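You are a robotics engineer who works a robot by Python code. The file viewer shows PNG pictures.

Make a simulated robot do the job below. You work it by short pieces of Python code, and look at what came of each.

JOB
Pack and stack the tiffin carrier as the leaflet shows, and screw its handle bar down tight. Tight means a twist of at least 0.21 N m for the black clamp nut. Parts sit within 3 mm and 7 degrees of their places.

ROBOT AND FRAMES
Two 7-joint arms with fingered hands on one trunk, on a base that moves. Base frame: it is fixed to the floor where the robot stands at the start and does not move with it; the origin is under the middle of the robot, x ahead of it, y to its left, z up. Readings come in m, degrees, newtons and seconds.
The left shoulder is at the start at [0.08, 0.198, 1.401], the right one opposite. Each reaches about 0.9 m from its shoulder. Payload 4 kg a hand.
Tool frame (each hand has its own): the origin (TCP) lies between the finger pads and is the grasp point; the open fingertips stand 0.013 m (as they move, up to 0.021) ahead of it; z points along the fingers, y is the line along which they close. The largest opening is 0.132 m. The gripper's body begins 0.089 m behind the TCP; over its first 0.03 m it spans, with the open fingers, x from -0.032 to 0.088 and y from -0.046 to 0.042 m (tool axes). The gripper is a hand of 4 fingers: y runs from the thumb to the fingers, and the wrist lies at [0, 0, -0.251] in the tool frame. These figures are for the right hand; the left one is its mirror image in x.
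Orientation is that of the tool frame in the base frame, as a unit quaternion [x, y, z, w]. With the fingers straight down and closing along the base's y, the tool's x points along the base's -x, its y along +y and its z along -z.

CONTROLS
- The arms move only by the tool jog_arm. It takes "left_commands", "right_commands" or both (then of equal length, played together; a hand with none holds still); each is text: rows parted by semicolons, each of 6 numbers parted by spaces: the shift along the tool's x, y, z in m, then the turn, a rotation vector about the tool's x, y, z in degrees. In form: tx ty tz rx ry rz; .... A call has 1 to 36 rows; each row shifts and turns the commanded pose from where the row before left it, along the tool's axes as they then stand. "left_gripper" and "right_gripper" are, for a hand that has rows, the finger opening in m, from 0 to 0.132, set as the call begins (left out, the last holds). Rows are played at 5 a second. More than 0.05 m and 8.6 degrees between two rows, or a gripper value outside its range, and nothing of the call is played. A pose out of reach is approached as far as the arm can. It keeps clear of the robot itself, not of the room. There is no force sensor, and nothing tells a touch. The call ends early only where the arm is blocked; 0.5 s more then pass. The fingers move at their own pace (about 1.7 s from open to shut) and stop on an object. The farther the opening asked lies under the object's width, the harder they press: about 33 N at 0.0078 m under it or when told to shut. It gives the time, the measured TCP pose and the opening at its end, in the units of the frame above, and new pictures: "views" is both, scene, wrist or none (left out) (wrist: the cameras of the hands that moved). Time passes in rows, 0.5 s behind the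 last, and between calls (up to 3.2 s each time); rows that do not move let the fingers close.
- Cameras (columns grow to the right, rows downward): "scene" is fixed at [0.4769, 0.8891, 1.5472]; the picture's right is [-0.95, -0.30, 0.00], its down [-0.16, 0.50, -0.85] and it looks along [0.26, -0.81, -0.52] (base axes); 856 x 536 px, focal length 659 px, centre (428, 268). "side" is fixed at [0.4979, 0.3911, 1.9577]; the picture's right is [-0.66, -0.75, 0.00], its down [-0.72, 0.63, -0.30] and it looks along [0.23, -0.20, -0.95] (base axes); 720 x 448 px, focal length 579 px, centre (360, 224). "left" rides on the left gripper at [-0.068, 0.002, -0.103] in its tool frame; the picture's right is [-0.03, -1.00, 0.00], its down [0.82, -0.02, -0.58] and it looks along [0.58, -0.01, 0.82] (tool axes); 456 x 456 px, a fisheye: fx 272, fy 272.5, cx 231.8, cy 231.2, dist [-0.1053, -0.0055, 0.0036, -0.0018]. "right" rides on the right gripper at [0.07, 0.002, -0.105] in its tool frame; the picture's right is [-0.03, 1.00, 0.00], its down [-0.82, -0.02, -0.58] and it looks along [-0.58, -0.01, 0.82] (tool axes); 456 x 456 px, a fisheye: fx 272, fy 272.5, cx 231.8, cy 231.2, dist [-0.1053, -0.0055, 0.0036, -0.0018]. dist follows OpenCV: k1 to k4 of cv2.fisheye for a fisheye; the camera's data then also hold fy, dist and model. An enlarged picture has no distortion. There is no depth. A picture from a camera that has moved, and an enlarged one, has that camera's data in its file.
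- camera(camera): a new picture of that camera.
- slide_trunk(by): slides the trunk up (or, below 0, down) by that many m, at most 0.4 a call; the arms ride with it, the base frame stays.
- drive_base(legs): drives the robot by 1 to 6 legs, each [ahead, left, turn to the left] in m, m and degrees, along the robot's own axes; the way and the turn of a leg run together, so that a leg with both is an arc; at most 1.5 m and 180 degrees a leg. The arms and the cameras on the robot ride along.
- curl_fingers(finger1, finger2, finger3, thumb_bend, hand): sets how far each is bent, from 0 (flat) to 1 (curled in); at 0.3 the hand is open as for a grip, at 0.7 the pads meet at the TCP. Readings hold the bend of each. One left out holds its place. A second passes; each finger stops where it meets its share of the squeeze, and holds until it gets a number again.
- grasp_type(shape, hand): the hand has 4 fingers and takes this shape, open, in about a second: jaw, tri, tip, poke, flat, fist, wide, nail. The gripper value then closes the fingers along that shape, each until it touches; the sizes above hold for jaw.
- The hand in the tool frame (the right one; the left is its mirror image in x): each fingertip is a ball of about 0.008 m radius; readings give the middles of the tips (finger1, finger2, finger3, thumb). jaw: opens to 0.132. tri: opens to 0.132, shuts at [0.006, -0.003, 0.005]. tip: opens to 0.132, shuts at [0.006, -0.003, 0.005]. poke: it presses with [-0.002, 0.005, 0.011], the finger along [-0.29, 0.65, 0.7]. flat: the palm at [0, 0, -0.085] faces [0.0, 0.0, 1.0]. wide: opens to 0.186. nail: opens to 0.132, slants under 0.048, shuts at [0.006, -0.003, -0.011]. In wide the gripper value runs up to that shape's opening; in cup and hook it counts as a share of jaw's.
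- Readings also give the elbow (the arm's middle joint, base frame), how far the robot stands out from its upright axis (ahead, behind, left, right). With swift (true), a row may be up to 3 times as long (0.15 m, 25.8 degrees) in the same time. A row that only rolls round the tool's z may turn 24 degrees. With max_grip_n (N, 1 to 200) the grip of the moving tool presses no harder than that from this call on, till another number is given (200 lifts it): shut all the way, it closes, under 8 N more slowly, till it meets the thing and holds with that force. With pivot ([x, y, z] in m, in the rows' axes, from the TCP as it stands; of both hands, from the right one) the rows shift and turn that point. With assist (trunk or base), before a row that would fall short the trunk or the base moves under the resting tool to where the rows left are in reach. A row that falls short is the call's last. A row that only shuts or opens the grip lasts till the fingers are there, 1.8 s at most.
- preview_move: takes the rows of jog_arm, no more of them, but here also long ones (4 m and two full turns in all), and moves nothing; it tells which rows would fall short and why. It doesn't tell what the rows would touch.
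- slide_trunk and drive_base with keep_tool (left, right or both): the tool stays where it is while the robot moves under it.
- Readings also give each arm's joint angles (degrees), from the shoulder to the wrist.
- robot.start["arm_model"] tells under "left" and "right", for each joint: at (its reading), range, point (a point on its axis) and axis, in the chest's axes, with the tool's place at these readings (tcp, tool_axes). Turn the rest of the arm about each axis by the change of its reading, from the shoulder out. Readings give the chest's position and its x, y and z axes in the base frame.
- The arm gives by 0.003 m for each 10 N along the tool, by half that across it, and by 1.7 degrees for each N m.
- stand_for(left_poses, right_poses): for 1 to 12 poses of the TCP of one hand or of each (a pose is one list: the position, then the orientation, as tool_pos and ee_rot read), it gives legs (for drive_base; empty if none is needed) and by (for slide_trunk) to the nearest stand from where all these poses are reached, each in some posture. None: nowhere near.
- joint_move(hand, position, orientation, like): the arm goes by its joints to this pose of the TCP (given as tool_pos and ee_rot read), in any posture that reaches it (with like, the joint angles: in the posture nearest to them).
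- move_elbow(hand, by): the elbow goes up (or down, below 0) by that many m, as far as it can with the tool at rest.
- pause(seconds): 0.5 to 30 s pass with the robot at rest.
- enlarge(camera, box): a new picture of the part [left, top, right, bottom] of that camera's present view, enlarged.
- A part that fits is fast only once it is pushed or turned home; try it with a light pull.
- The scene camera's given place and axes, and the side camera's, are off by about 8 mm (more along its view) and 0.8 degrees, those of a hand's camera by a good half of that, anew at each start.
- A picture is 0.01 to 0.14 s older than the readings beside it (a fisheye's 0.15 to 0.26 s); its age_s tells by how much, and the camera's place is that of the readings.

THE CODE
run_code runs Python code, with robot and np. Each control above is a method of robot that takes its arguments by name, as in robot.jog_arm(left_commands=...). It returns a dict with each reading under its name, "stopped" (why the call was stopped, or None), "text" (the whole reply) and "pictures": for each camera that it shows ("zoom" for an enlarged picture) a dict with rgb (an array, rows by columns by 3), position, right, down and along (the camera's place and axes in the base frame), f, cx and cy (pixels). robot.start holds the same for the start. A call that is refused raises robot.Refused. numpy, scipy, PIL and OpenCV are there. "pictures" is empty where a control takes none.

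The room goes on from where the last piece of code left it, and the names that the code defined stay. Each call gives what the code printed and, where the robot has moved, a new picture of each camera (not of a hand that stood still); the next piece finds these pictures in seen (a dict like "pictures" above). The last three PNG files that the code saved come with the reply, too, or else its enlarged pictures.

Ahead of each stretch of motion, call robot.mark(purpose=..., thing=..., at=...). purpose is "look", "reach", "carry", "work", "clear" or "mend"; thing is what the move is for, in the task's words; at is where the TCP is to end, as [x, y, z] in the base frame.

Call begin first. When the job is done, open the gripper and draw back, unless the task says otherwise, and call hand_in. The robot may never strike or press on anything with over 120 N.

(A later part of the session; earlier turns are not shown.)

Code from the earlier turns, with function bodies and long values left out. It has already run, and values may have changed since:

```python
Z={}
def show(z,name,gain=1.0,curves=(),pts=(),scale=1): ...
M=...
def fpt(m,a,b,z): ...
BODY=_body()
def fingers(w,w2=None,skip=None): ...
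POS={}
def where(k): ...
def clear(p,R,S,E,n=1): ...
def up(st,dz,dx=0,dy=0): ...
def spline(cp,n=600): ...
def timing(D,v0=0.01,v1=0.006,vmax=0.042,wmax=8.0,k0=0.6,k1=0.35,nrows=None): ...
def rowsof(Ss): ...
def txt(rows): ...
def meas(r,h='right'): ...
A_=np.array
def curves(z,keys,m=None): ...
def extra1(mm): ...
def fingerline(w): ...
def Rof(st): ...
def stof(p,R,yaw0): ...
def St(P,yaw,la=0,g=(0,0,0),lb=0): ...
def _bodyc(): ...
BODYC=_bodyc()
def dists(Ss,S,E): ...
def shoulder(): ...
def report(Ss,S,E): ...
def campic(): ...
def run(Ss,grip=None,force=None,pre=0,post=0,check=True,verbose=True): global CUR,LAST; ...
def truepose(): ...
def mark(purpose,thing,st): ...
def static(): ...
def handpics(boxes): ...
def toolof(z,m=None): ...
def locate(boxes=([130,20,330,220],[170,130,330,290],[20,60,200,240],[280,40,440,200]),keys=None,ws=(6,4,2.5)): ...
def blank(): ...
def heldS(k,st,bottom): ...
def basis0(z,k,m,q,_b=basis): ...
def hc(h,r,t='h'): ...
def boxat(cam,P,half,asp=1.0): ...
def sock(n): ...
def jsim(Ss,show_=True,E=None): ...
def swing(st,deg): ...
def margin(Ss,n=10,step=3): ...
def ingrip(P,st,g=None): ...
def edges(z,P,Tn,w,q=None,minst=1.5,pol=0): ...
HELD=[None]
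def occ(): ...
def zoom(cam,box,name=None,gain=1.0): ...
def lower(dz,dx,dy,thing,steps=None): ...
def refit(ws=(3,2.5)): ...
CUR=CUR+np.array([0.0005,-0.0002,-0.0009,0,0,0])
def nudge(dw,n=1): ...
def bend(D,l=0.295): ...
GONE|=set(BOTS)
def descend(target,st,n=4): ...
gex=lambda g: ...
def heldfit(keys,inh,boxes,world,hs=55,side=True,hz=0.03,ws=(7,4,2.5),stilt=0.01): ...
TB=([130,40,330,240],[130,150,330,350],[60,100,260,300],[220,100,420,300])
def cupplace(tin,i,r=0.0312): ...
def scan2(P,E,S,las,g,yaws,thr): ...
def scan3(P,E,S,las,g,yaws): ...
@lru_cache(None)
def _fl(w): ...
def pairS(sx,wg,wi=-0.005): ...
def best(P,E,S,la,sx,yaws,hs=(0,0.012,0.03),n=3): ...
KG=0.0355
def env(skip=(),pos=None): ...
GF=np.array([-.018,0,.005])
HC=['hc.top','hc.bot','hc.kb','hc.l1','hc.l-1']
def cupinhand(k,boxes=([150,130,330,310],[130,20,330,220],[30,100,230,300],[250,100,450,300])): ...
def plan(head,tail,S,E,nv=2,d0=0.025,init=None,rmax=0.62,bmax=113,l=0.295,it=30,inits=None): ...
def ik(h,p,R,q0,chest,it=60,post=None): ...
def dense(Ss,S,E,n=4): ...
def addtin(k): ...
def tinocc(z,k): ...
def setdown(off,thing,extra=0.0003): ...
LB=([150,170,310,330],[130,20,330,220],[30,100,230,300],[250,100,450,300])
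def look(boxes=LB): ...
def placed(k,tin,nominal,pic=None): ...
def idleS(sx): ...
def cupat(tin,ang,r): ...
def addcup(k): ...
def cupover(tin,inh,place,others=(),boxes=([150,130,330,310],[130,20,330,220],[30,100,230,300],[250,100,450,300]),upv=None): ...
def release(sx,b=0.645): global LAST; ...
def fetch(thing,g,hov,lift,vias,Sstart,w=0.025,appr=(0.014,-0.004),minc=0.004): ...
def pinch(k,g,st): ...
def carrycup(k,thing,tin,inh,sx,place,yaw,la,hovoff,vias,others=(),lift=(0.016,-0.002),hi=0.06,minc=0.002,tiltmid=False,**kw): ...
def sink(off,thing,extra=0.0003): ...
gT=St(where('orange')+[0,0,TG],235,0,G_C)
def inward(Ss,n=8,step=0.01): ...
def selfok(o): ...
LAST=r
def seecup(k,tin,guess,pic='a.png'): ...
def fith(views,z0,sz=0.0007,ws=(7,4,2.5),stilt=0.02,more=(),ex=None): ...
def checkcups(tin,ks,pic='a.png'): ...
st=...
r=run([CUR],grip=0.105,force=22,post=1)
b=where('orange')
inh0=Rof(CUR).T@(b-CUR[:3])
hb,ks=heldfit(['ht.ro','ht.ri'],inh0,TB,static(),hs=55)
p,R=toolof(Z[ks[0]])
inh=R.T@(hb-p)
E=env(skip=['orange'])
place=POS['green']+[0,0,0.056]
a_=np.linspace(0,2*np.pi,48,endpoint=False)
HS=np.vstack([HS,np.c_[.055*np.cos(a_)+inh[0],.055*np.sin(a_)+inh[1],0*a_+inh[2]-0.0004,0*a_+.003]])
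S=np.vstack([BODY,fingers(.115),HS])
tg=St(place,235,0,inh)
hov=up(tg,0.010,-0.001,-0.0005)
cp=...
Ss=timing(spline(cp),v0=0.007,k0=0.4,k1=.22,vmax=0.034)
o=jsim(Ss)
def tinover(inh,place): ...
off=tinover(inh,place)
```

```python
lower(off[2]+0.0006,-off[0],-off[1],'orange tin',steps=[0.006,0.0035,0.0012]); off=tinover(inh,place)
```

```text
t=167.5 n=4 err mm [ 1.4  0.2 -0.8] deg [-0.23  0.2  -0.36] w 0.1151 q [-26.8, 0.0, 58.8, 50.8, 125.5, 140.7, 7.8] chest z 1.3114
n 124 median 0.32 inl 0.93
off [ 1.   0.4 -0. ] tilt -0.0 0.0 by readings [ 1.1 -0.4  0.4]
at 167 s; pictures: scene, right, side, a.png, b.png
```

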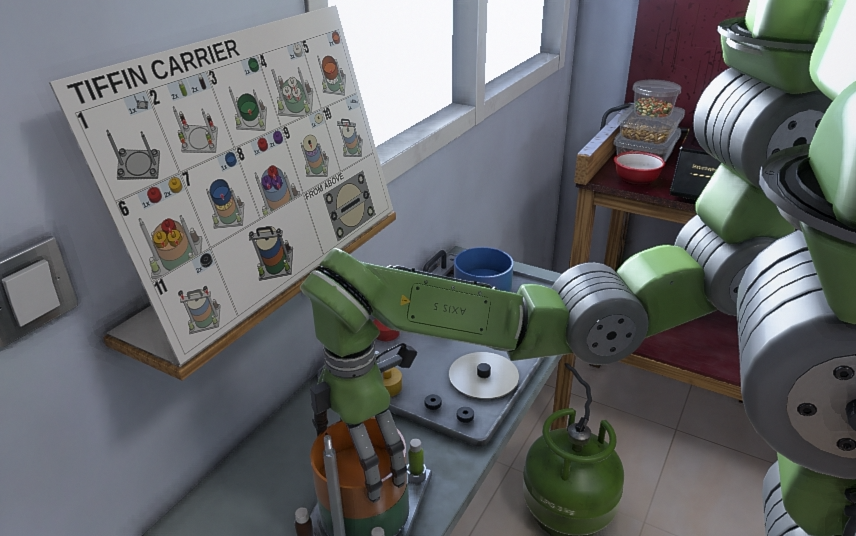

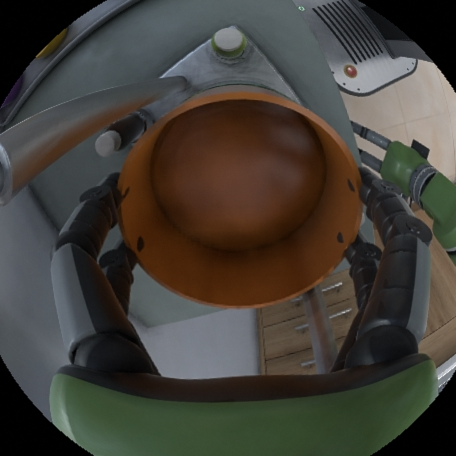

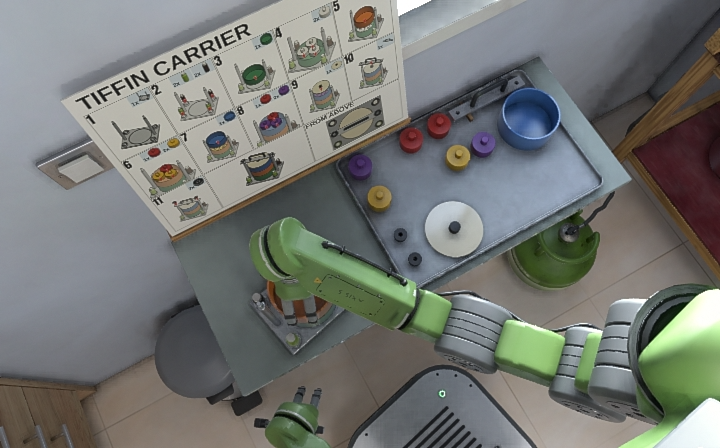

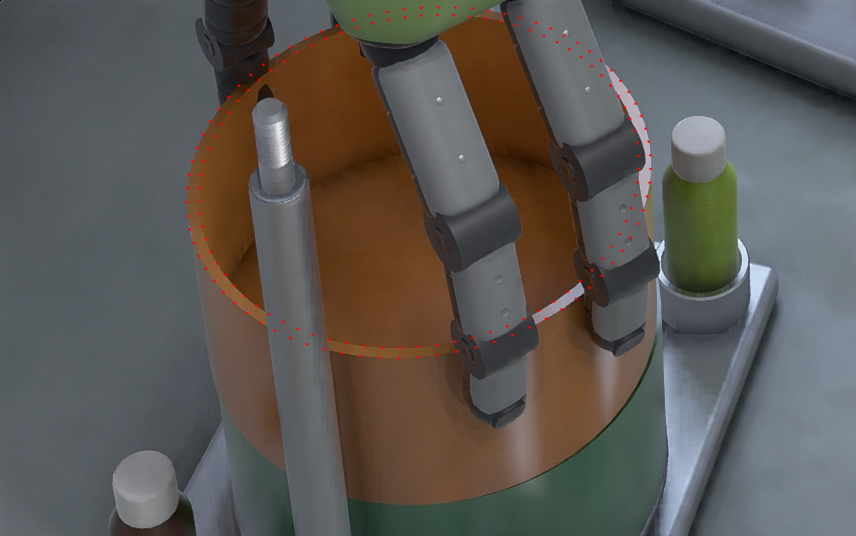

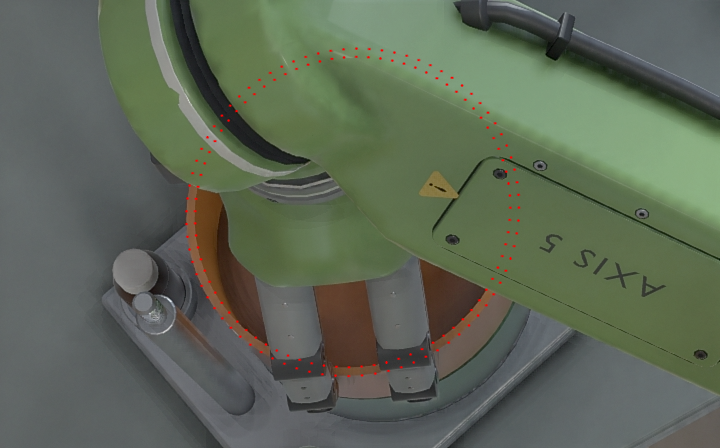

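```python
POS['orange']=place+[off[0],off[1],0]; print(POS['orange'])
E=env(skip=['yellow1']); P=where('yellow1')+[0,0,KG]
for sx,las,ys in((-1,(8,10,12,15),range(130,230,5)),(1,(-8,-10,-12,-15),range(290,385,5))):
    for la in las:
        print('pick',sx,la,best(P,E,np.vstack([BODY,fingers(.025)]),la,sx,ys))
for sx,ang,las,ys in((-1,120,(10,12,15),range(280,320,3)),(1,240,(-10,-12,-15),range(220,265,3))):
    for la in las:
        print('place',sx,la,best(cupat('orange',ang,.031)+[0,0,KG],E,np.vstack([BODY,pairS(sx,.018)]),la,sx,ys,hs=(0,0.012,0.03,0.06)))
blank()
```

```text
[0.751  0.3418 0.8511]
pick -1 8 170:1.0ledge(J5 137,J7 54) 165:0.9ledge(J5 137,J7 59) 175:0.6ledge(J5 138,J7 49)
pick -1 10 170:9.7ledge(J5 139,J7 56) 165:9.7ledge(J5 138,J7 61) 175:9.2ledge(J5 140,J7 50)
pick -1 12 170:18.3ledge(J5 140,J7 57) 165:18.3ledge(J5 139,J7 63) 175:17.8ledge(J5 141,J7 51)
pick -1 15 200:18.2table(J5 150,J7 24) 195:18.2table(J5 149,J7 30) 190:18.2table(J5 147,J7 36)
pick 1 -8 350:1.0ledge(J5 137,J7 -126) 345:0.9ledge(J5 137,J7 -121) 355:0.6ledge(J5 138,J7 -131)
pick 1 -10 350:9.7ledge(J5 139,J7 -124) 345:9.7ledge(J5 138,J7 -119) 355:9.2ledge(J5 140,J7 -130)
pick 1 -12 350:18.3ledge(J5 140,J7 -123) 345:18.3ledge(J5 139,J7 -117) 355:17.8ledge(J5 141,J7 -129)
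pick 1 -15 380:18.2table(J5 150,J7 -156) 375:18.2table(J5 149,J7 -150) 370:18.2table(J5 147,J7 -144)
place -1 10 304:4.8orang(J5 129,J7 -69) 301:4.2orang(J5 129,J7 -65) 307:3.6orang(J5 128,J7 -72)
place -1 12 304:5.1orang(J5 131,J7 -69) 301:4.6orang(J5 131,J7 -66) 307:3.9orang(J5 130,J7 -72)
place -1 15 304:5.6orang(J5 134,J7 -70) 301:5.1orang(J5 134,J7 -66) 307:4.4orang(J5 133,J7 -73)
place 1 -10 241:4.1orang(J5 106,J7 -12) 238:3.9orang(J5 107,J7 -9) 244:2.8orang(J5 106,J7 -15)
place 1 -12 241:4.4orang(J5 104,J7 -13) 238:4.3orang(J5 105,J7 -10) 244:3.2orang(J5 104,J7 -15)
place 1 -15 241:4.9orang(J5 102,J7 -14) 238:4.8orang(J5 102,J7 -11) 244:3.7orang(J5 101,J7 -16)
at 167 s; pictures: n.png
```

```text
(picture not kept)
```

```python
HELD[0]=False; E=env()
g=St(where('yellow1')+[0,0,KG],198,15,GF); hov=up(g,0.014)
lift=[up(CUR,0.018),up(CUR,0.030,-0.008)]
Sa=timing(spline([CUR]+lift),v0=0.007,k0=0.6,v1=0.018,k1=.8); m1=dense(Sa,np.vstack([BODY,fingers(.128)]),E)
a=lift[-1]; cp=[a,up(a,0.004,-0.02),A_([.66,.335,.935,230,3,0]),A_([.625,.25,.915,218,8,0]),A_([.72,.14,.875,203,14,0]),up(hov,0.014,-0.012,0.0),hov]
cp=plan(cp[:2],cp[-2:],np.vstack([BODYC,fingers(.06)]),E,nv=3,inits=[cp[2:5]],it=20)
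Sb=timing(spline(cp),v0=0.018,v1=0.007,vmax=0.036); 
def denseW(Ss,w0,w1,E,rate=0.0135):
    out=[]
    for i in range(len(Ss)-1):
        w=w0+np.sign(w1-w0)*min(abs(w1-w0),rate*max(i-1,0)); D=np.array([Ss[i]+(Ss[i+1]-Ss[i])*t for t in(0,.25,.5,.75,1)]); d=dists(D,np.vstack([BODY,fingers(round(w,3))]),E).min(1); out.append((d.min(),list(E)[d.argmin()]))
    print(' '.join(f"{a*1000:.0f}{k[:4]}" for a,k in out)); return np.array([a for a,k in out])
m2=denseW(Sb,.128,.025,E); dense(Sb,np.vstack([BODY,fingers(.025)]),E); o=jsim(np.vstack([Sa,Sb,[g]])); print(selfok(o)); print(Sb.round(3).tolist())
```

```text
3oran 3oran 5oran
costs [np.float64(0.443)]
11rodR 8rodR 13rodR 11rodR 20rodR 24oran 27oran 31rodR 34rodR 37yell 23yell 15yell 11yell 9yell
16oran 17oran 18oran 18oran 20oran 25oran 31oran 32rodR 35rodR 43yell 26yell 17yell 12yell 9yell
q end [  9.  -9.  42.  71. 151. 111.  27.] max J5,J6 151.0 148.0 J7 3.0 27.0 err 0.2 side 192.0 forearm 59 ledge
True
[[0.742, 0.342, 0.935, 235.0, 0.0, 0.0], [0.719, 0.343, 0.939, 234.103, 1.313, -2.119], [0.699, 0.346, 0.942, 231.046, 5.127, -8.048], [0.679, 0.321, 0.938, 225.51, 8.084, -11.035], [0.669, 0.289, 0.931, 220.423, 9.639, -11.328], [0.675, 0.257, 0.922, 216.185, 10.717, -10.531], [0.691, 0.228, 0.911, 213.035, 11.372, -9.146], [0.712, 0.202, 0.9, 210.462, 11.831, -7.524], [0.731, 0.175, 0.889, 207.763, 12.381, -5.827], [0.749, 0.148, 0.878, 204.854, 13.073, -4.047], [0.762, 0.122, 0.867, 202.049, 13.841, -2.381], [0.773, 0.105, 0.858, 200.082, 14.404, -1.224], [0.781, 0.094, 0.85, 198.846, 14.758, -0.498], [0.787, 0.088, 0.844, 198.188, 14.946, -0.111], [0.793, 0.086, 0.838, 198.0, 15.0, 0.0]]
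at 167 s; pictures: none, as the robot has not moved
```

```python
cp2=[a,up(a,0.004,-0.025),A_([.665,.335,.935,229,3,-2]),A_([.65,.255,.92,217,9,-3]),A_([.735,.15,.88,204,14,-1]),up(hov,0.014,-0.012,0.004),hov]
Sb2=timing(spline(cp2),v0=0.018,v1=0.007,vmax=0.036); m2=denseW(Sb2,.128,.025,E); m3=dense(Sb2,np.vstack([BODY,fingers(.025)]),E); o=jsim(np.vstack([Sa,Sb2,[g]])); ok=selfok(o); print(ok,bend(Sb2).round(0))
t=robot.preview_move(right_commands=txt(rowsof(np.vstack([Sa,Sb2[1:]]))))['text']; print(t[:100])
if ok and min(m2.min(),m3.min())>0.006 and 'short' not in t and o[:,5].max()<160:
    mark('clear','orange tin',a); run([CUR],grip=0.128,post=1); run(Sa); mark('reach','yellow cup',g); run(Sb2,grip=0.025); st,ks=look(); show(Z[ks[0]],'a.png',1.3,curves(Z[ks[0]],static()))
```

```text
9rodR 3rodR 14oran 14oran 32rodR 38oran 32gb1 36gb1 47rodR 37yell 22yell 14yell 10yell 9yell
15oran 15oran 13oran 13oran 27oran 38oran 38gb1 43gb1 48rodR 43yell 25yell 16yell 11yell 9yell
q end [  9.  -9.  41.  72. 151. 111.  27.] max J5,J6 151.0 150.0 J7 3.0 27.0 err 0.2 side 192.0 forearm 59 ledge
True [112. 114. 116. 115. 112. 109. 105. 102.  99.  95.  93.  90.  88.  87.  86.]
every row is in reach
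right fingertips at the last pose, as now bent (base frame): [[0.759, 0.141, 0
at 167 s; pictures: scene, side
```

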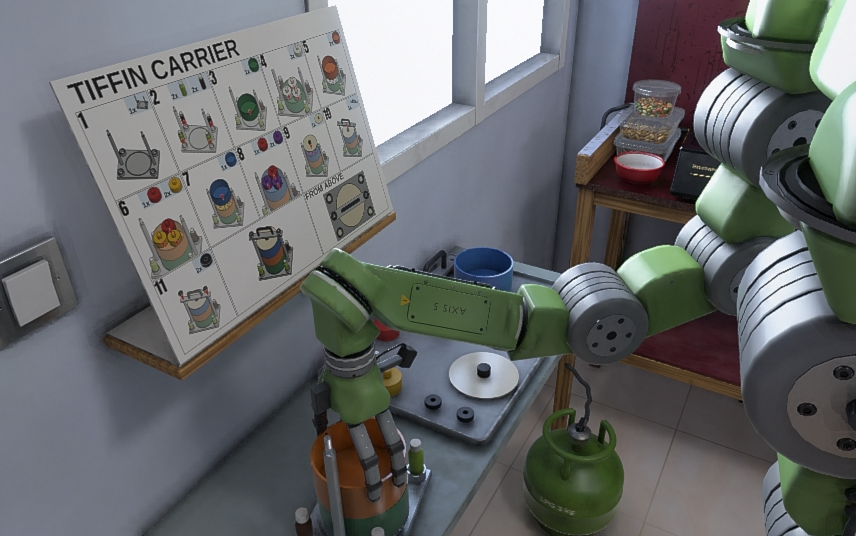

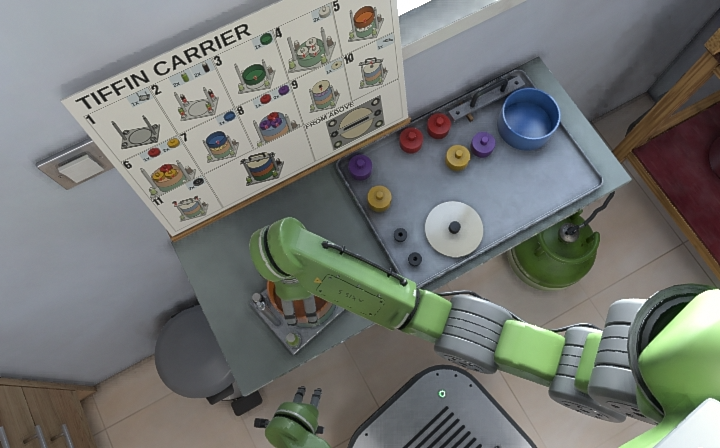

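```python
cp2=[a,up(a,0.006,-0.025,0.008),A_([.665,.35,.94,230,3,-3]),A_([.65,.255,.92,217,9,-3]),A_([.735,.15,.88,204,14,-1]),up(hov,0.014,-0.012,0.004),hov]
Sb2=timing(spline(cp2),v0=0.018,v1=0.007,vmax=0.036); m2=denseW(Sb2,.128,.025,E); m3=dense(Sb2,np.vstack([BODY,fingers(.025)]),E); o=jsim(np.vstack([Sa,Sb2,[g]])); ok=selfok(o); print(ok,bend(Sb2).round(0))
t=robot.preview_move(right_commands=txt(rowsof(np.vstack([Sa,Sb2[1:]]))))['text']; print(t[:100])
if ok and min(m2.min(),m3.min())>0.006 and 'short' not in t and o[:,5].max()<160:
    mark('clear','orange tin',a); run([CUR],grip=0.128,post=1); run(Sa); mark('reach','yellow cup',g); run(Sb2,grip=0.025); st,ks=look(); show(Z[ks[0]],'a.png',1.3,curves(Z[ks[0]],static()))
else: blank()
```

```text
14oran 12rodR 18oran 16oran 28oran 38oran 32gb1 35gb1 46rodR 39yell 23yell 15yell 10yell 9yell
17oran 17oran 17oran 15oran 23oran 36oran 38gb1 41gb1 48rodR 45yell 26yell 16yell 11yell 9yell
q end [  9.  -9.  41.  72. 151. 111.  27.] max J5,J6 151.0 151.0 J7 3.0 27.0 err 0.2 side 192.0 forearm 59 ledge
True [112. 114. 116. 115. 113. 109. 106. 102.  99.  96.  93.  91.  89.  87.  86.]
every row is in reach
right fingertips at the last pose, as now bent (base frame): [[0.759, 0.141, 0
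t=169.4 n=1 err mm [ 2.5 -0.1 -1. ] deg [-0.23  0.2  -0.36] w 0.1286 q [-26.8, 0.1, 58.7, 50.8, 125.5, 140.6, 7.8] chest z 1.3114
t=170.5 n=3 err mm [ 0.4 -0.1  0.3] deg [-0.23  0.2  -0.36] w 0.1286 q [-27.3, -3.5, 68.6, 46.8, 121.8, 145.3, 4.7] chest z 1.3106
t=174.0 n=14 err mm [0.6 0.3 0.7] deg [-0.12  0.23 -0.07] w 0.0249 q [9.6, -10.4, 44.8, 72.4, 149.2, 113.9, 26.4] chest z 1.3116
n 387 median 0.3 inl 0.79
cam off [ 1.1  0.4 -0.8  0.5 -0.4  1.3] seen-cmd mm [-0.1  0.   0.5] [-0.08  0.15 -0.11]
at 174 s; pictures: scene, right, side, a.png
```

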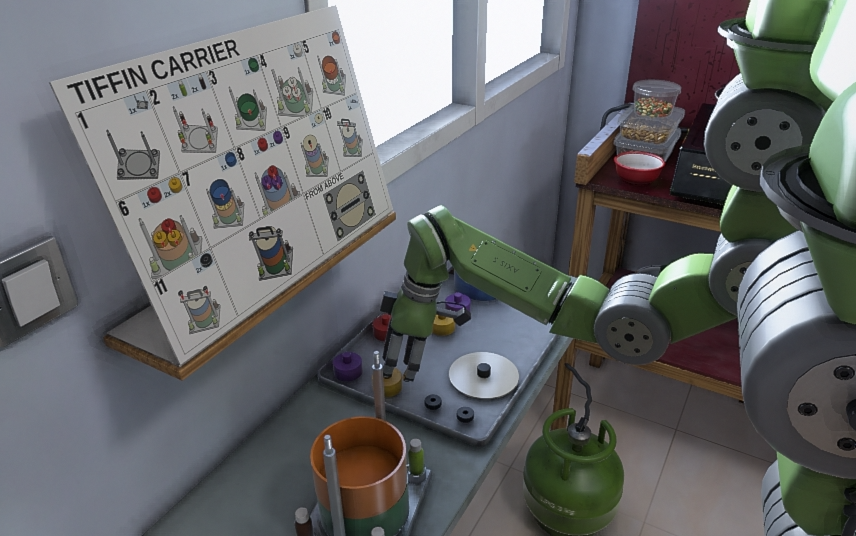

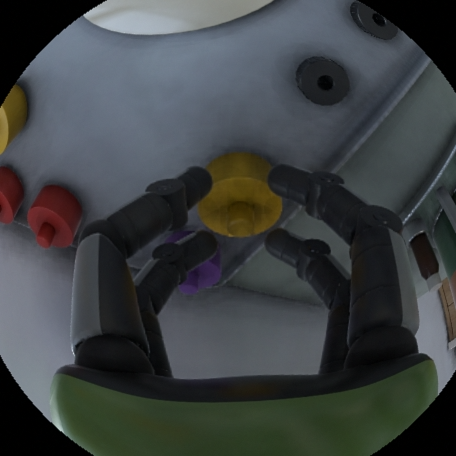

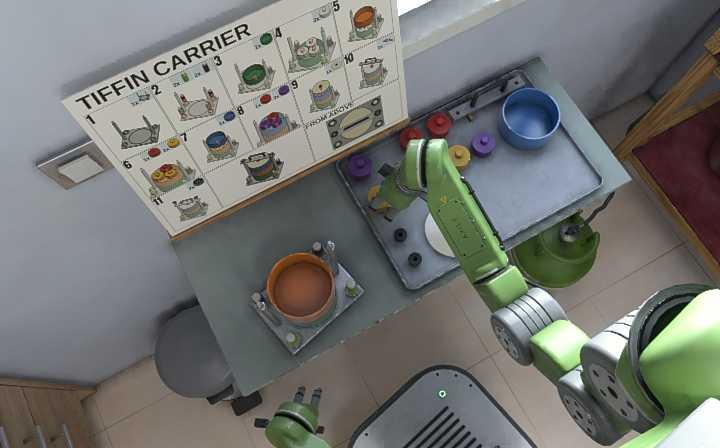

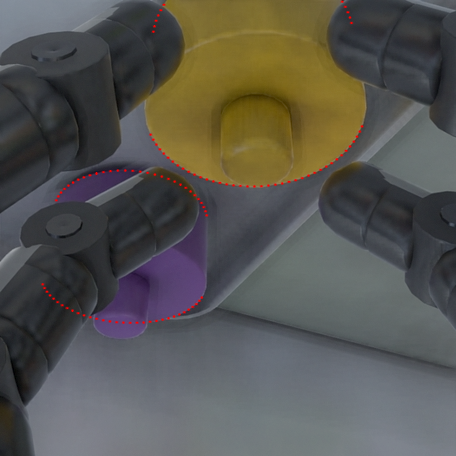

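```python
def tincheck(k):
    b=POS[k]; M.update(hx=b[0],hy=b[1],hz=b[2],htx=0,hty=0)
    Z['s']=zoom('scene',boxat('scene',b+[0,0,.02],55,1.6));Z['d']=zoom('side',boxat('side',b+[0,0,.03],45,1.6))
    hb=fith({'s':['ht.ro','ht.ri'],'d':['ht.ro','ht.ri']},b[2],sz=0.002,stilt=0.01); POS[k]=hb; print(k,hb.round(4),'vs frame centre',((hb-fpt(M,0,0,0))[:2]*1000).round(1)); show(Z['s'],'b.png',1.3,curves(Z['s'],['ht.ro','ht.ri']))
tincheck('orange')
inh=pinch('yellow1',g,st)
```

```text
n 314 median 0.18 inl 0.99
orange [0.7508 0.3419 0.851 ] vs frame centre [1.  0.6]
t=174.9 n=3 err mm [0.6 0.7 1.2] deg [-0.12  0.23 -0.07] w 0.0249 q [9.5, -9.6, 42.6, 71.6, 150.8, 110.8, 27.9] chest z 1.3116
t=176.4 n=1 err mm [ 2.4  0.4 -0.9] deg [-0.12  0.23 -0.07] w 0.0121 q [9.5, -9.6, 42.6, 71.6, 150.9, 110.7, 27.9] chest z 1.3116
[[0.0173, 0.0044, 0.0009], [-0.0178, 0.0125, 0.0041], [-0.0182, -0.0125, 0.0041], [0.0187, -0.0078, 0.0018]]
n 113 median 0.36 inl 0.78
moved [-0.6  0.1  0.3] knob in tool [-16.5   0.1   3.2]
at 176 s; pictures: scene, right, side, b.png, a.png
```

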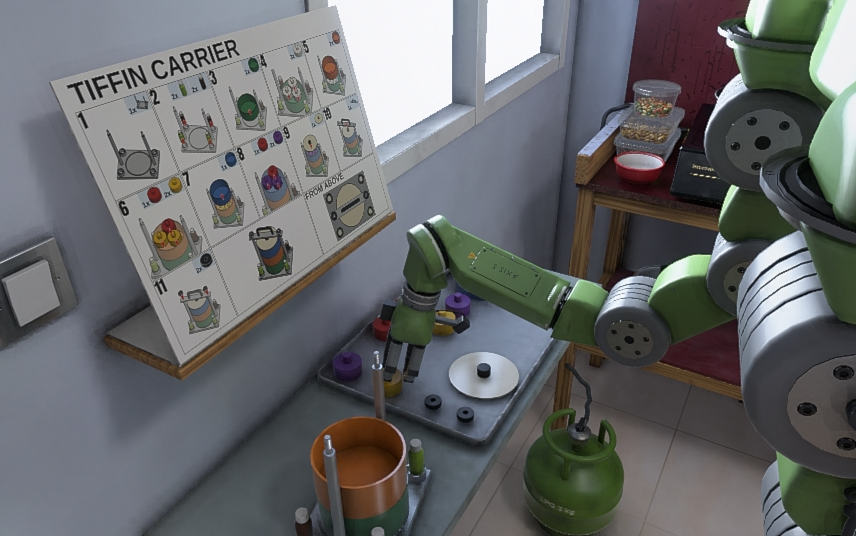

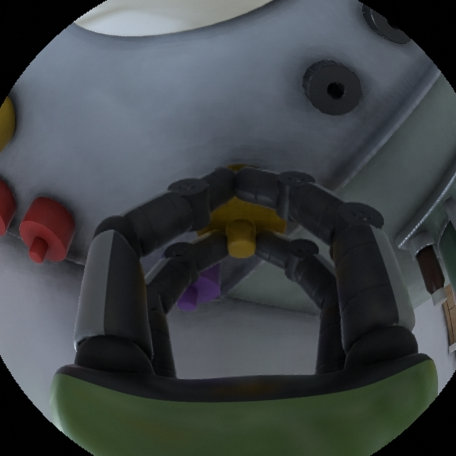

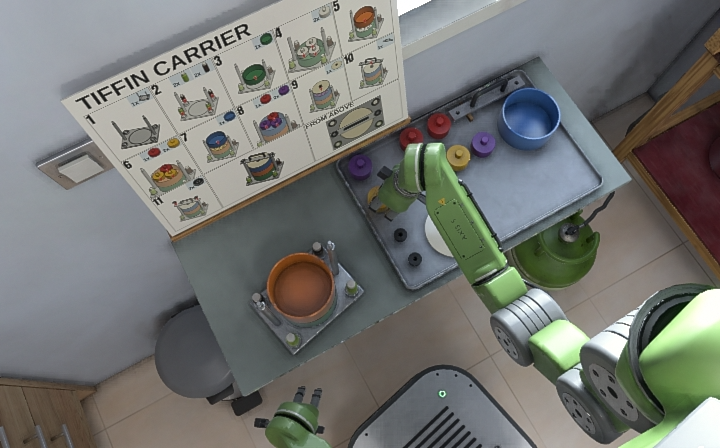

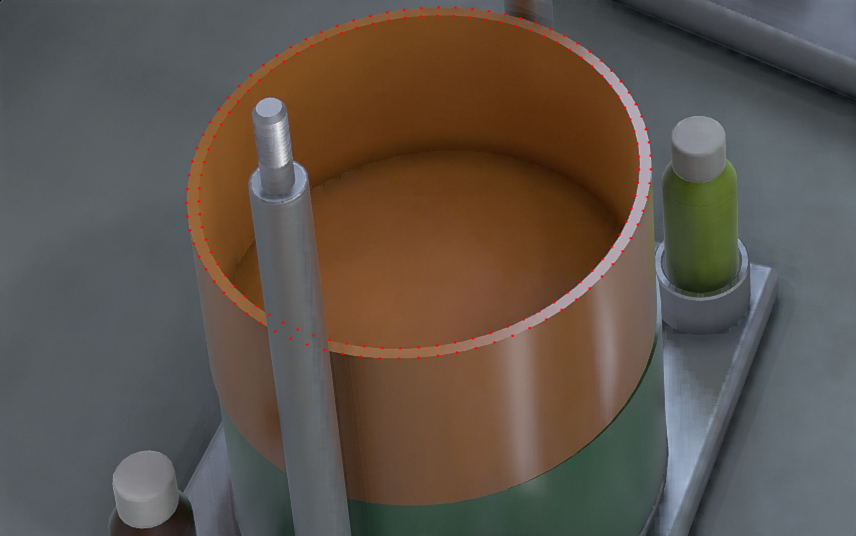

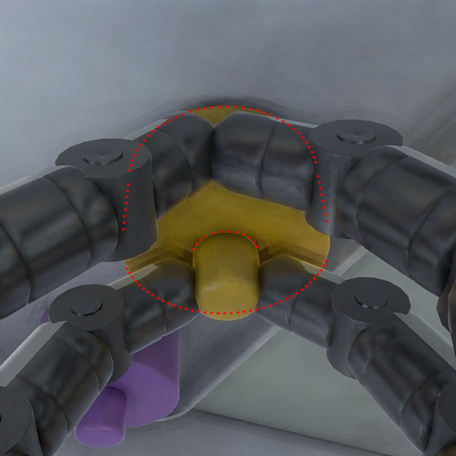

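```python
def cplace(tin,ang,r=0.031,f=0.7): return cupat(tin,ang,r)+f*np.r_[(POS[tin]-fpt(M,0,0,0))[:2],0]
place=cplace('orange',120); print(place)
off,off2=carrycup('yellow1','yellow cup','orange',inh,-1,place,303,15,(0.0005,-0.002,0.014),[[.73,.12,.88,215,15,0],[.65,.26,.95,258,15,0],[.68,.36,.975,295,15,0]],lift=(0.016,-0.008))
```

```text
[0.7346 0.3683 0.858 ]
final [(4.0, 'orange'), (8.4, 'rodR'), (21.6, 'rodL')]
costs [np.float64(0.821)]
1tabl 8tabl 18tabl 30tabl 44nut1 44rodR 33rodR 26rodR 25oran 22oran 22rodR 25oran 25oran 24oran 24oran 23oran 23oran 22oran 20oran 17oran 10oran 6oran 5oran 5oran 4oran
q end [-21.   1.  66.  38. 144. 136. -59.] max J5,J6 151.0 146.0 J7 -64.0 28.0 err 0.2 side 193.0 forearm 61 ledge
t=181.9 n=25 err mm [ 1.8  1.  -1.5] deg [-0.11 -0.09  0.  ] w 0.0098 q [-20.4, 0.0, 65.7, 38.9, 143.7, 136.6, -59.6] chest z 1.3114
n 285 median 0.33 inl 0.92
by hand pose [ 1.3 -1.7 12.5]
n 68 median 0.33 inl 0.81
by sight [ 0.9 -1.3 10.5]
at 182 s; pictures: scene, right, side, a.png, b.png
```

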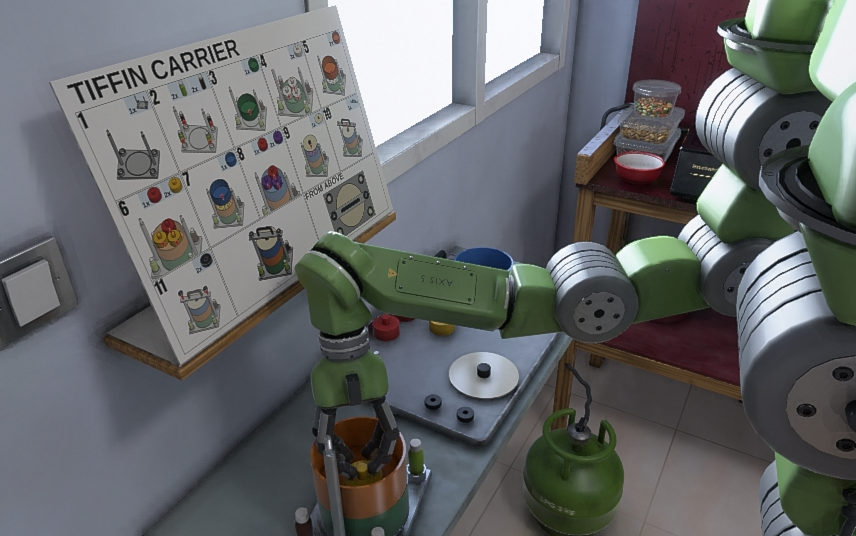

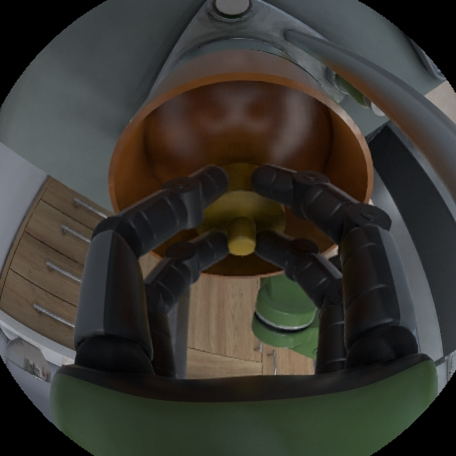

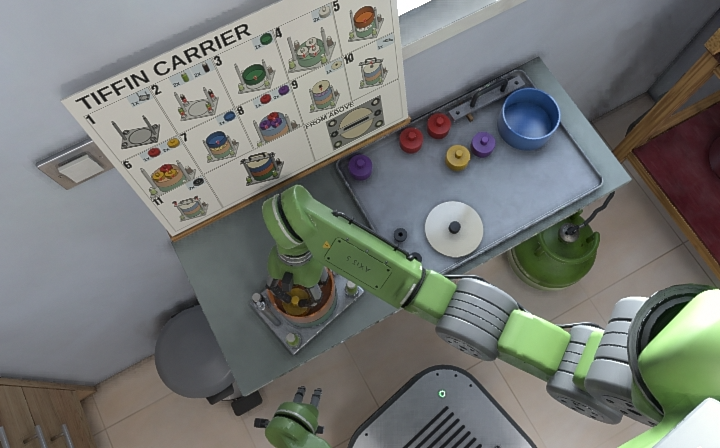

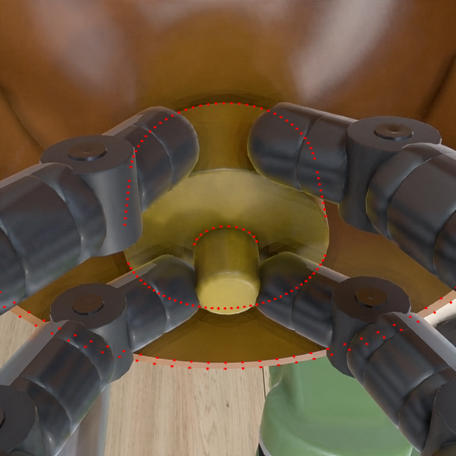

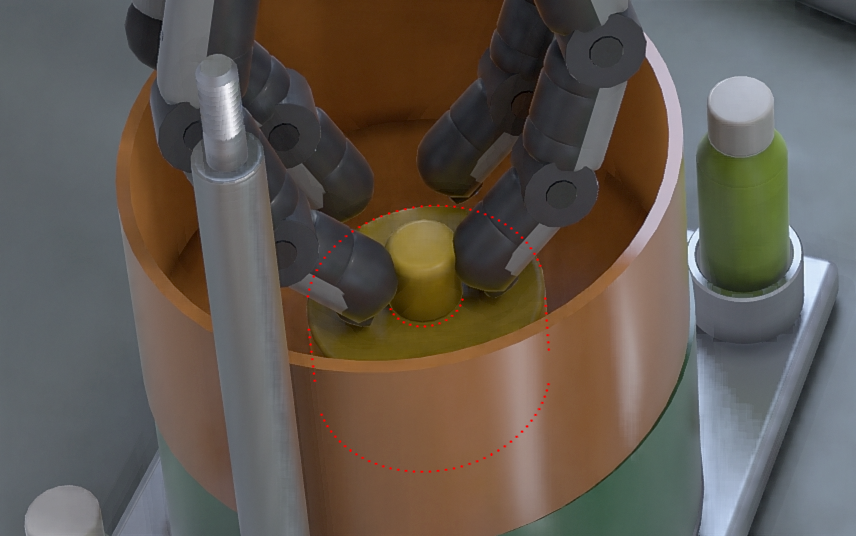

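```python
print(LAST['right_fingertips'])
o_=np.array([1.1,-1.3,11.6])/1000
setdown(o_,'yellow cup',extra=0.0); print(LAST['right_fingertips'])
off,off2=cupover('orange',inh,place); show(Z['d'],'c.png',1.3,curves(Z['d'],HC))
```

```text
[[0.0178, 0.0136, 0.0054], [-0.0183, 0.0133, 0.0055], [-0.018, -0.013, 0.0062], [0.0177, -0.0128, 0.0046]]
t=183.2 n=4 err mm [ 1.3  0.1 -1.2] deg [-0.11 -0.09  0.  ] w 0.0105 q [-20.7, 0.1, 64.1, 38.7, 145.7, 133.6, -57.7] chest z 1.3135
[[0.0178, 0.0136, 0.0054], [-0.0181, 0.0127, 0.0049], [-0.0178, -0.0141, 0.0052], [0.0177, -0.0128, 0.0046]]
n 257 median 0.42 inl 0.83
by hand pose [0.7 0.4 1.5]
n 56 median 0.2 inl 0.91
by sight [ 1.2  0.9 -0. ]
at 183 s; pictures: scene, right, side, a.png, b.png, c.png
```

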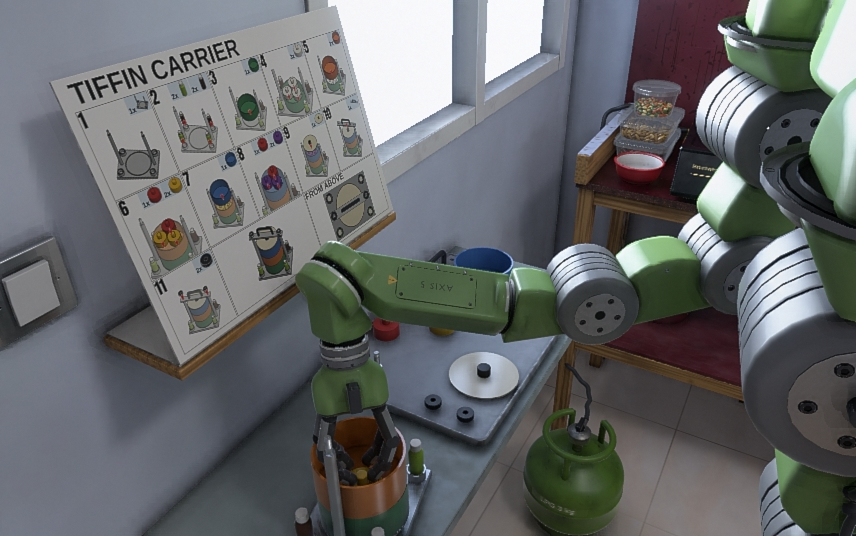

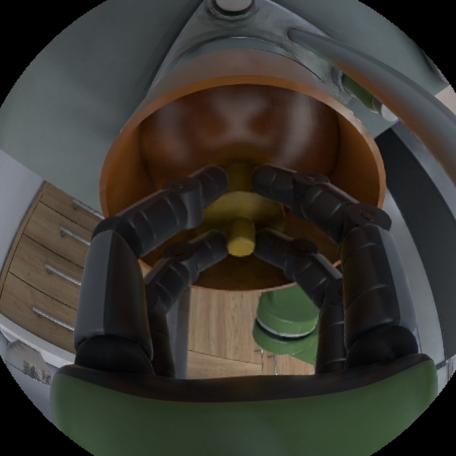

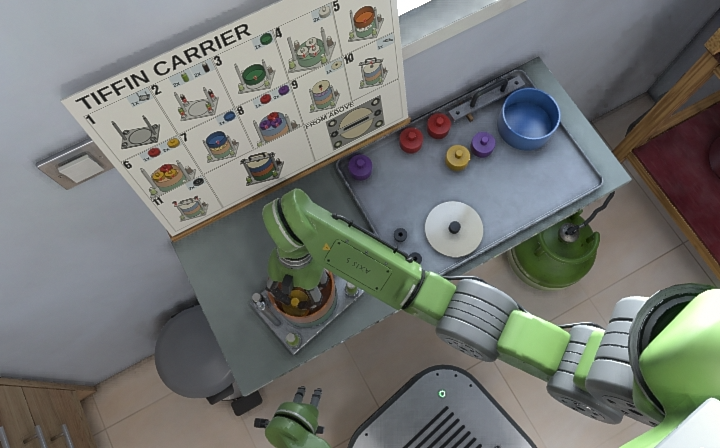

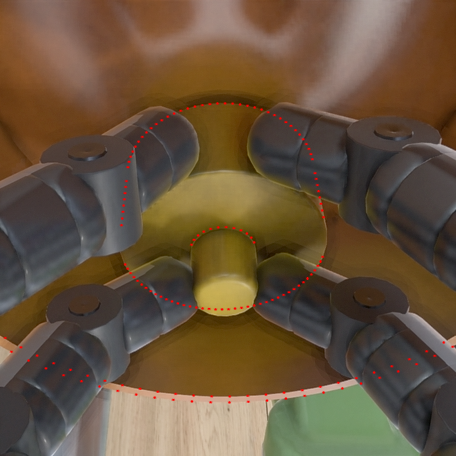

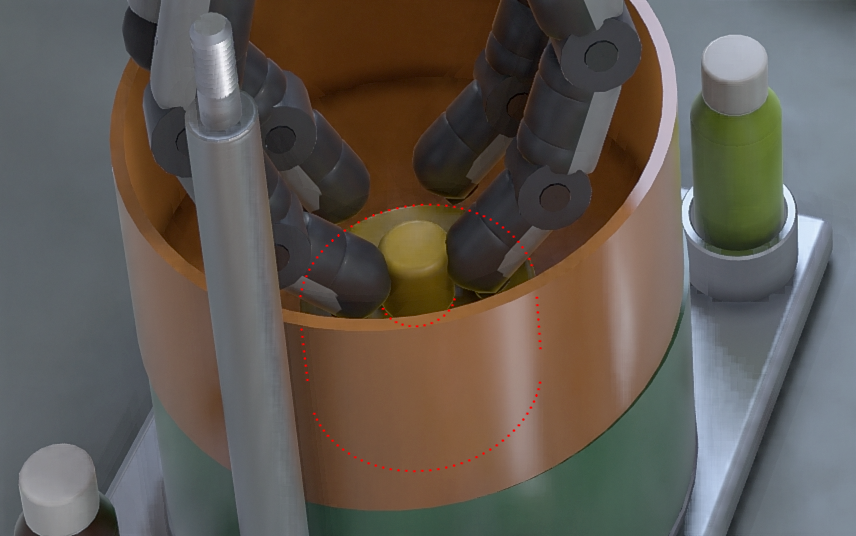

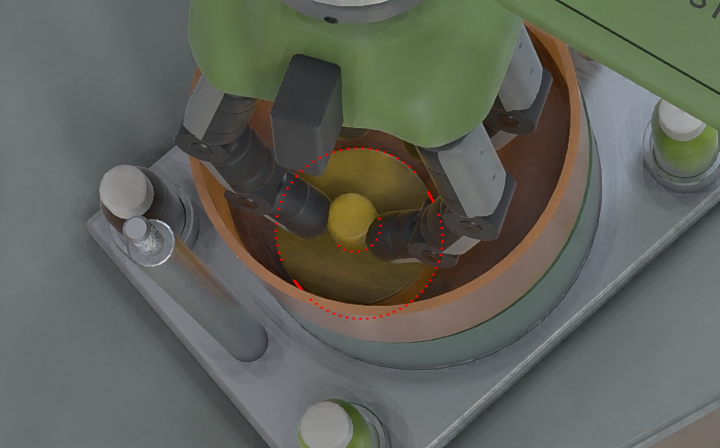

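```python
POS['yellow1']=place+[0.0008,0.0006,0]
mark('clear','yellow cup',up(CUR,0.05)); release(-1,0.634)
HELD[0]=False; E=env()
P=where('red1')+[0,0,KG]; E2=env(skip=['red1'])
for la in (0,2,4): print(la,best(P,E2,np.vstack([BODY,fingers(.025)]),la,-1,range(140,230,5),n=5))
for la in (0,2,4): print('place',la,best(cplace('orange',0)+[0,0,KG],E2,np.vstack([BODY,pairS(-1,.018,.010)]),la,-1,range(165,200,2),hs=(0,0.012,0.03,0.06)))
lift=[up(CUR,0.016,0.0015,-0.002),up(CUR,0.042,0.001,-0.003),up(CUR,0.056,-0.02,-0.004)]
Sa=timing(spline([CUR]+lift),v0=0.006,k0=0.6,v1=0.022,k1=.8); m1=dense(Sa,np.vstack([BODY,pairS(-1,.025,.010)]),E); blank()
```

```text
[[0.0178, 0.0136, 0.0054], [-0.0183, 0.0193, 0.0049], [-0.0181, -0.0192, 0.0052], [0.0177, -0.0128, 0.0046]] None
0 170:5.5wall(J5 141,J7 42) 165:5.5wall(J5 141,J7 47) 175:5.4wall(J5 141,J7 37) 160:5.4wall(J5 141,J7 52) 180:5.1wall(J5 141,J7 32)
2 170:14.5wall(J5 142,J7 42) 165:14.4wall(J5 142,J7 47) 175:14.3wall(J5 142,J7 37) 180:13.9wall(J5 142,J7 32) 185:13.3wall(J5 143,J7 27)
4 180:18.3red2(J5 144,J7 32) 175:17.9red2(J5 143,J7 37) 170:17.7red2(J5 143,J7 43) 185:16.1red2(J5 144,J7 27) 165:15.0ledge(J5 143,J7 48)
place 0 191:-0.7yello(J5 121,J7 46) 193:-1.0orang(J5 121,J7 44) 189:-1.4yello(J5 121,J7 48)
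place 2 193:-1.2yello(J5 122,J7 46) 167:-1.2yello(J5 121,J7 73) 195:-1.3orang(J5 122,J7 43)
place 4 195:-1.3yello(J5 124,J7 45) 167:-1.3yello(J5 121,J7 74) 165:-1.4orang(J5 121,J7 76)
2yell 4yell 11rodR 17rodR
at 184 s; pictures: scene, side, n.png
```

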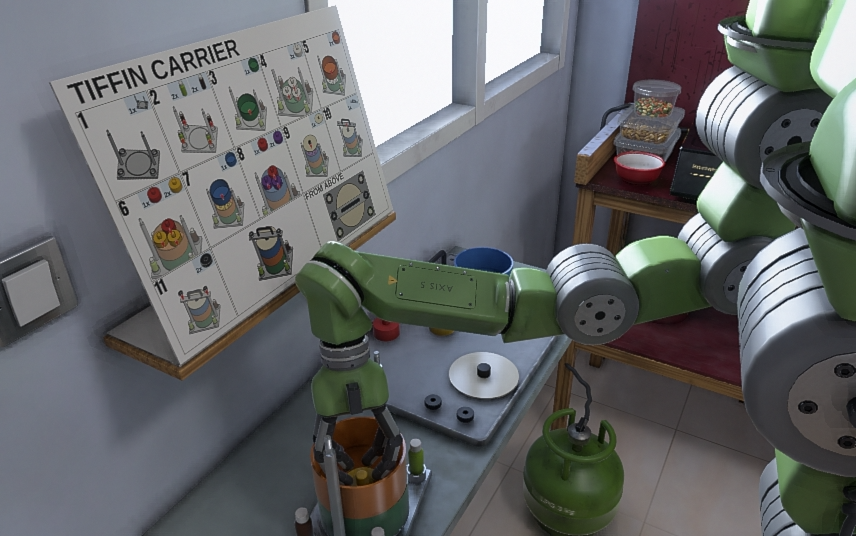

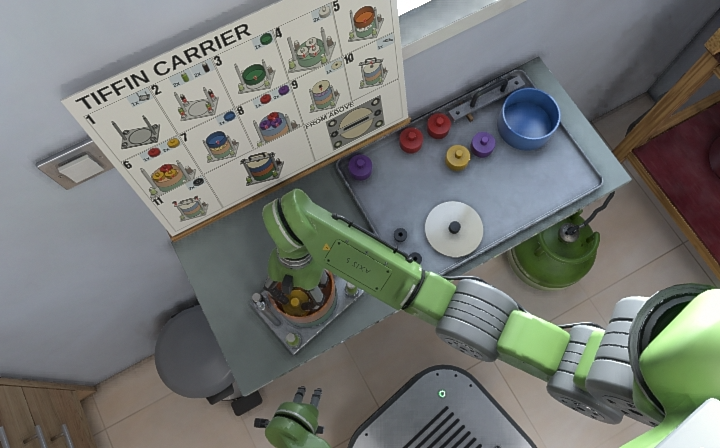

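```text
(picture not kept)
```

```python
for wi in(-0.005,0.0):
  for la in (0,2,4): print('place',wi,la,best(cplace('orange',0)+[0,0,KG],E2,np.vstack([BODY,pairS(-1,.018,wi)]),la,-1,range(165,200,2),hs=(0,0.012,0.03,0.06)))
g=St(where('red1')+[0,0,KG],181,3,GF); hov=up(g,0.014)
fetch('red cup',g,hov,lift,[[.66,.34,.95,280,12,0],[.65,.22,.92,240,8,0],[.76,.05,.88,200,4,0]],pairS(-1,.025,.010),appr=(0.016,-0.010))
checkcups('orange',[('yellow1',120)],'b.png')
st,ks=look(); show(Z[ks[0]],'a.png',1.3,curves(Z[ks[0]],static()))
```

```text
place -0.005 0 183:2.3yello(J5 121,J7 54) 181:2.1yello(J5 121,J7 56) 185:1.9orang(J5 121,J7 52)
place -0.005 2 185:1.6yello(J5 122,J7 54) 187:1.5orang(J5 122,J7 52) 183:1.2yello(J5 122,J7 56)
place -0.005 4 189:1.1orang(J5 123,J7 52) 187:0.8yello(J5 123,J7 54) 185:0.5yello(J5 123,J7 56)
place 0.0 0 187:0.8yello(J5 121,J7 50) 189:0.4orang(J5 121,J7 48) 185:0.3yello(J5 121,J7 52)
place 0.0 2 189:0.5yello(J5 122,J7 50) 191:0.1orang(J5 122,J7 48) 187:-0.2yello(J5 122,J7 52)
place 0.0 4 191:-0.1yello(J5 123,J7 50) 193:-0.3orang(J5 123,J7 47) 189:-0.7yello(J5 123,J7 52)
2yell 4yell 11rodR 17rodR
costs [np.float64(0.844)]
21rodL 26oran 26oran 27oran 25rodR 24rodR 25oran 24rodR 24rodR 34rodR 53rodR 64rodR 68ledg 47ledg 30ledg 25leaf 29ledg 28ledg 27ledg 18red1 13red1 9red1
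q end [ 20.  23.  32.  40. 144. 112.  32.] max J5,J6 146.0 146.0 J7 -64.0 32.0 err 0.2 side 185.0 forearm 24 ledge
t=186.1 n=4 err mm [ 0.6  0.6 -0.7] deg [-0.11  0.01  0.06] w 0.0104 q [-21.0, -6.6, 77.7, 38.3, 137.6, 145.5, -64.4] chest z 1.3135
t=191.5 n=22 err mm [ 1.7 -1.7 -1.1] deg [ 0.03 -0.02 -0.03] w 0.0247 q [20.5, 22.3, 33.0, 41.9, 142.6, 115.6, 30.4] chest z 1.3128
yellow1 off mm [1.9 1.1] 2.2 [(31, 0.15), (13, 0.12), (40, 0.1)]
n 226 median 0.24 inl 0.94
cam off [-1.5 -1.5 -0.8 -0.   0.7  1.1] seen-cmd mm [ 0.1 -1.5 -1.3] [ 0.    0.05 -0.  ]
at 192 s; pictures: scene, right, side, b.png, a.png
```

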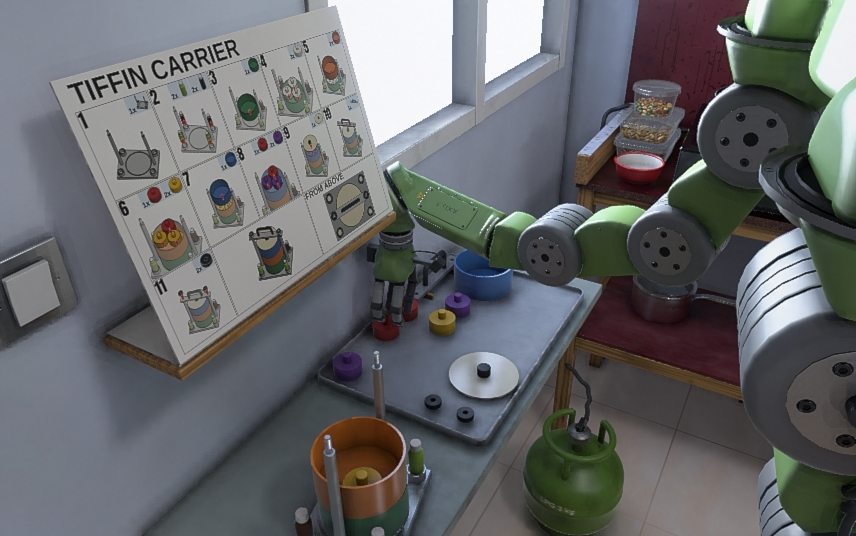

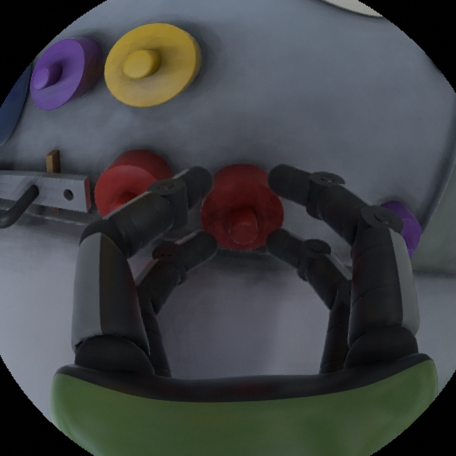

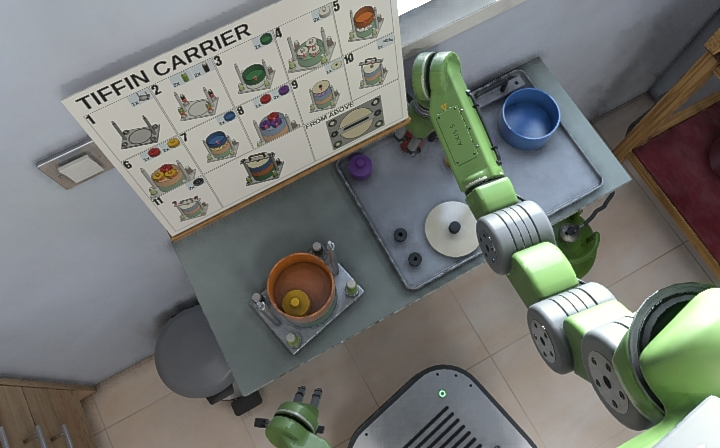

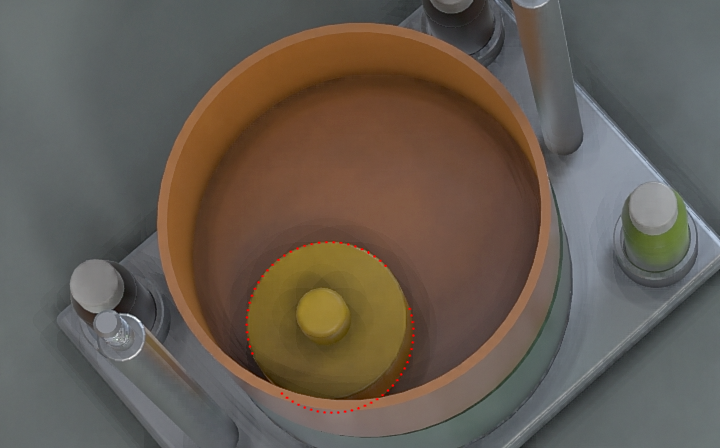

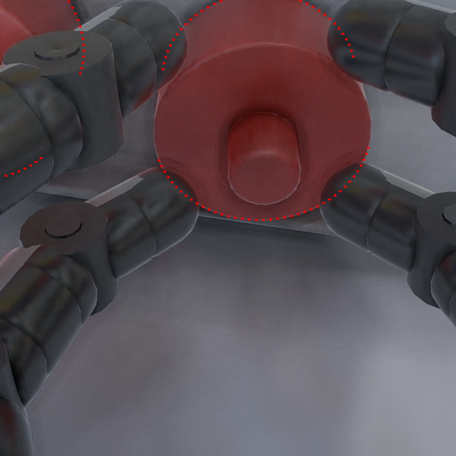

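```python
def knoberr(k,sx):
    st,ks=locate(LB); p,R=toolof(Z[ks[0]]); b=where(k); tip=p+R@[sx*.018,0,.005]; d=tip-b; ax=R[:2,0]/np.linalg.norm(R[:2,0])
    print('tip-knob along x',round(d[:2]@ax*1000,1),'across',round((d[0]*-ax[1]+d[1]*ax[0])*1000,1),'height',round(d[2]*1000,1)); return d,ax
def pinch2(k,w=0.007):
    r=run([CUR],grip=w,force=12,post=1); print(r['right_fingertips']); return cupinhand(k)
descend(g,st,n=3); d,ax=knoberr('red1',-1)
if abs(d[:2]@ax)<0.0009: inh=pinch2('red1')
else: blank()
```

```text
t=192.6 n=3 err mm [ 2.2 -1.   1. ] deg [ 0.03 -0.02 -0.03] w 0.0247 q [20.2, 22.9, 31.0, 41.5, 143.9, 113.1, 31.9] chest z 1.3128
n 211 median 0.15 inl 0.92
cam off [-2.2  0.7  1.2  0.9  0.5  1.1] seen-cmd mm [ 1.2 -0.4 -0. ] [ 0.02  0.04 -0.05]
tip-knob along x -1.2 across -1.1 height 36.8
at 193 s; pictures: scene, right, side, n.png
```

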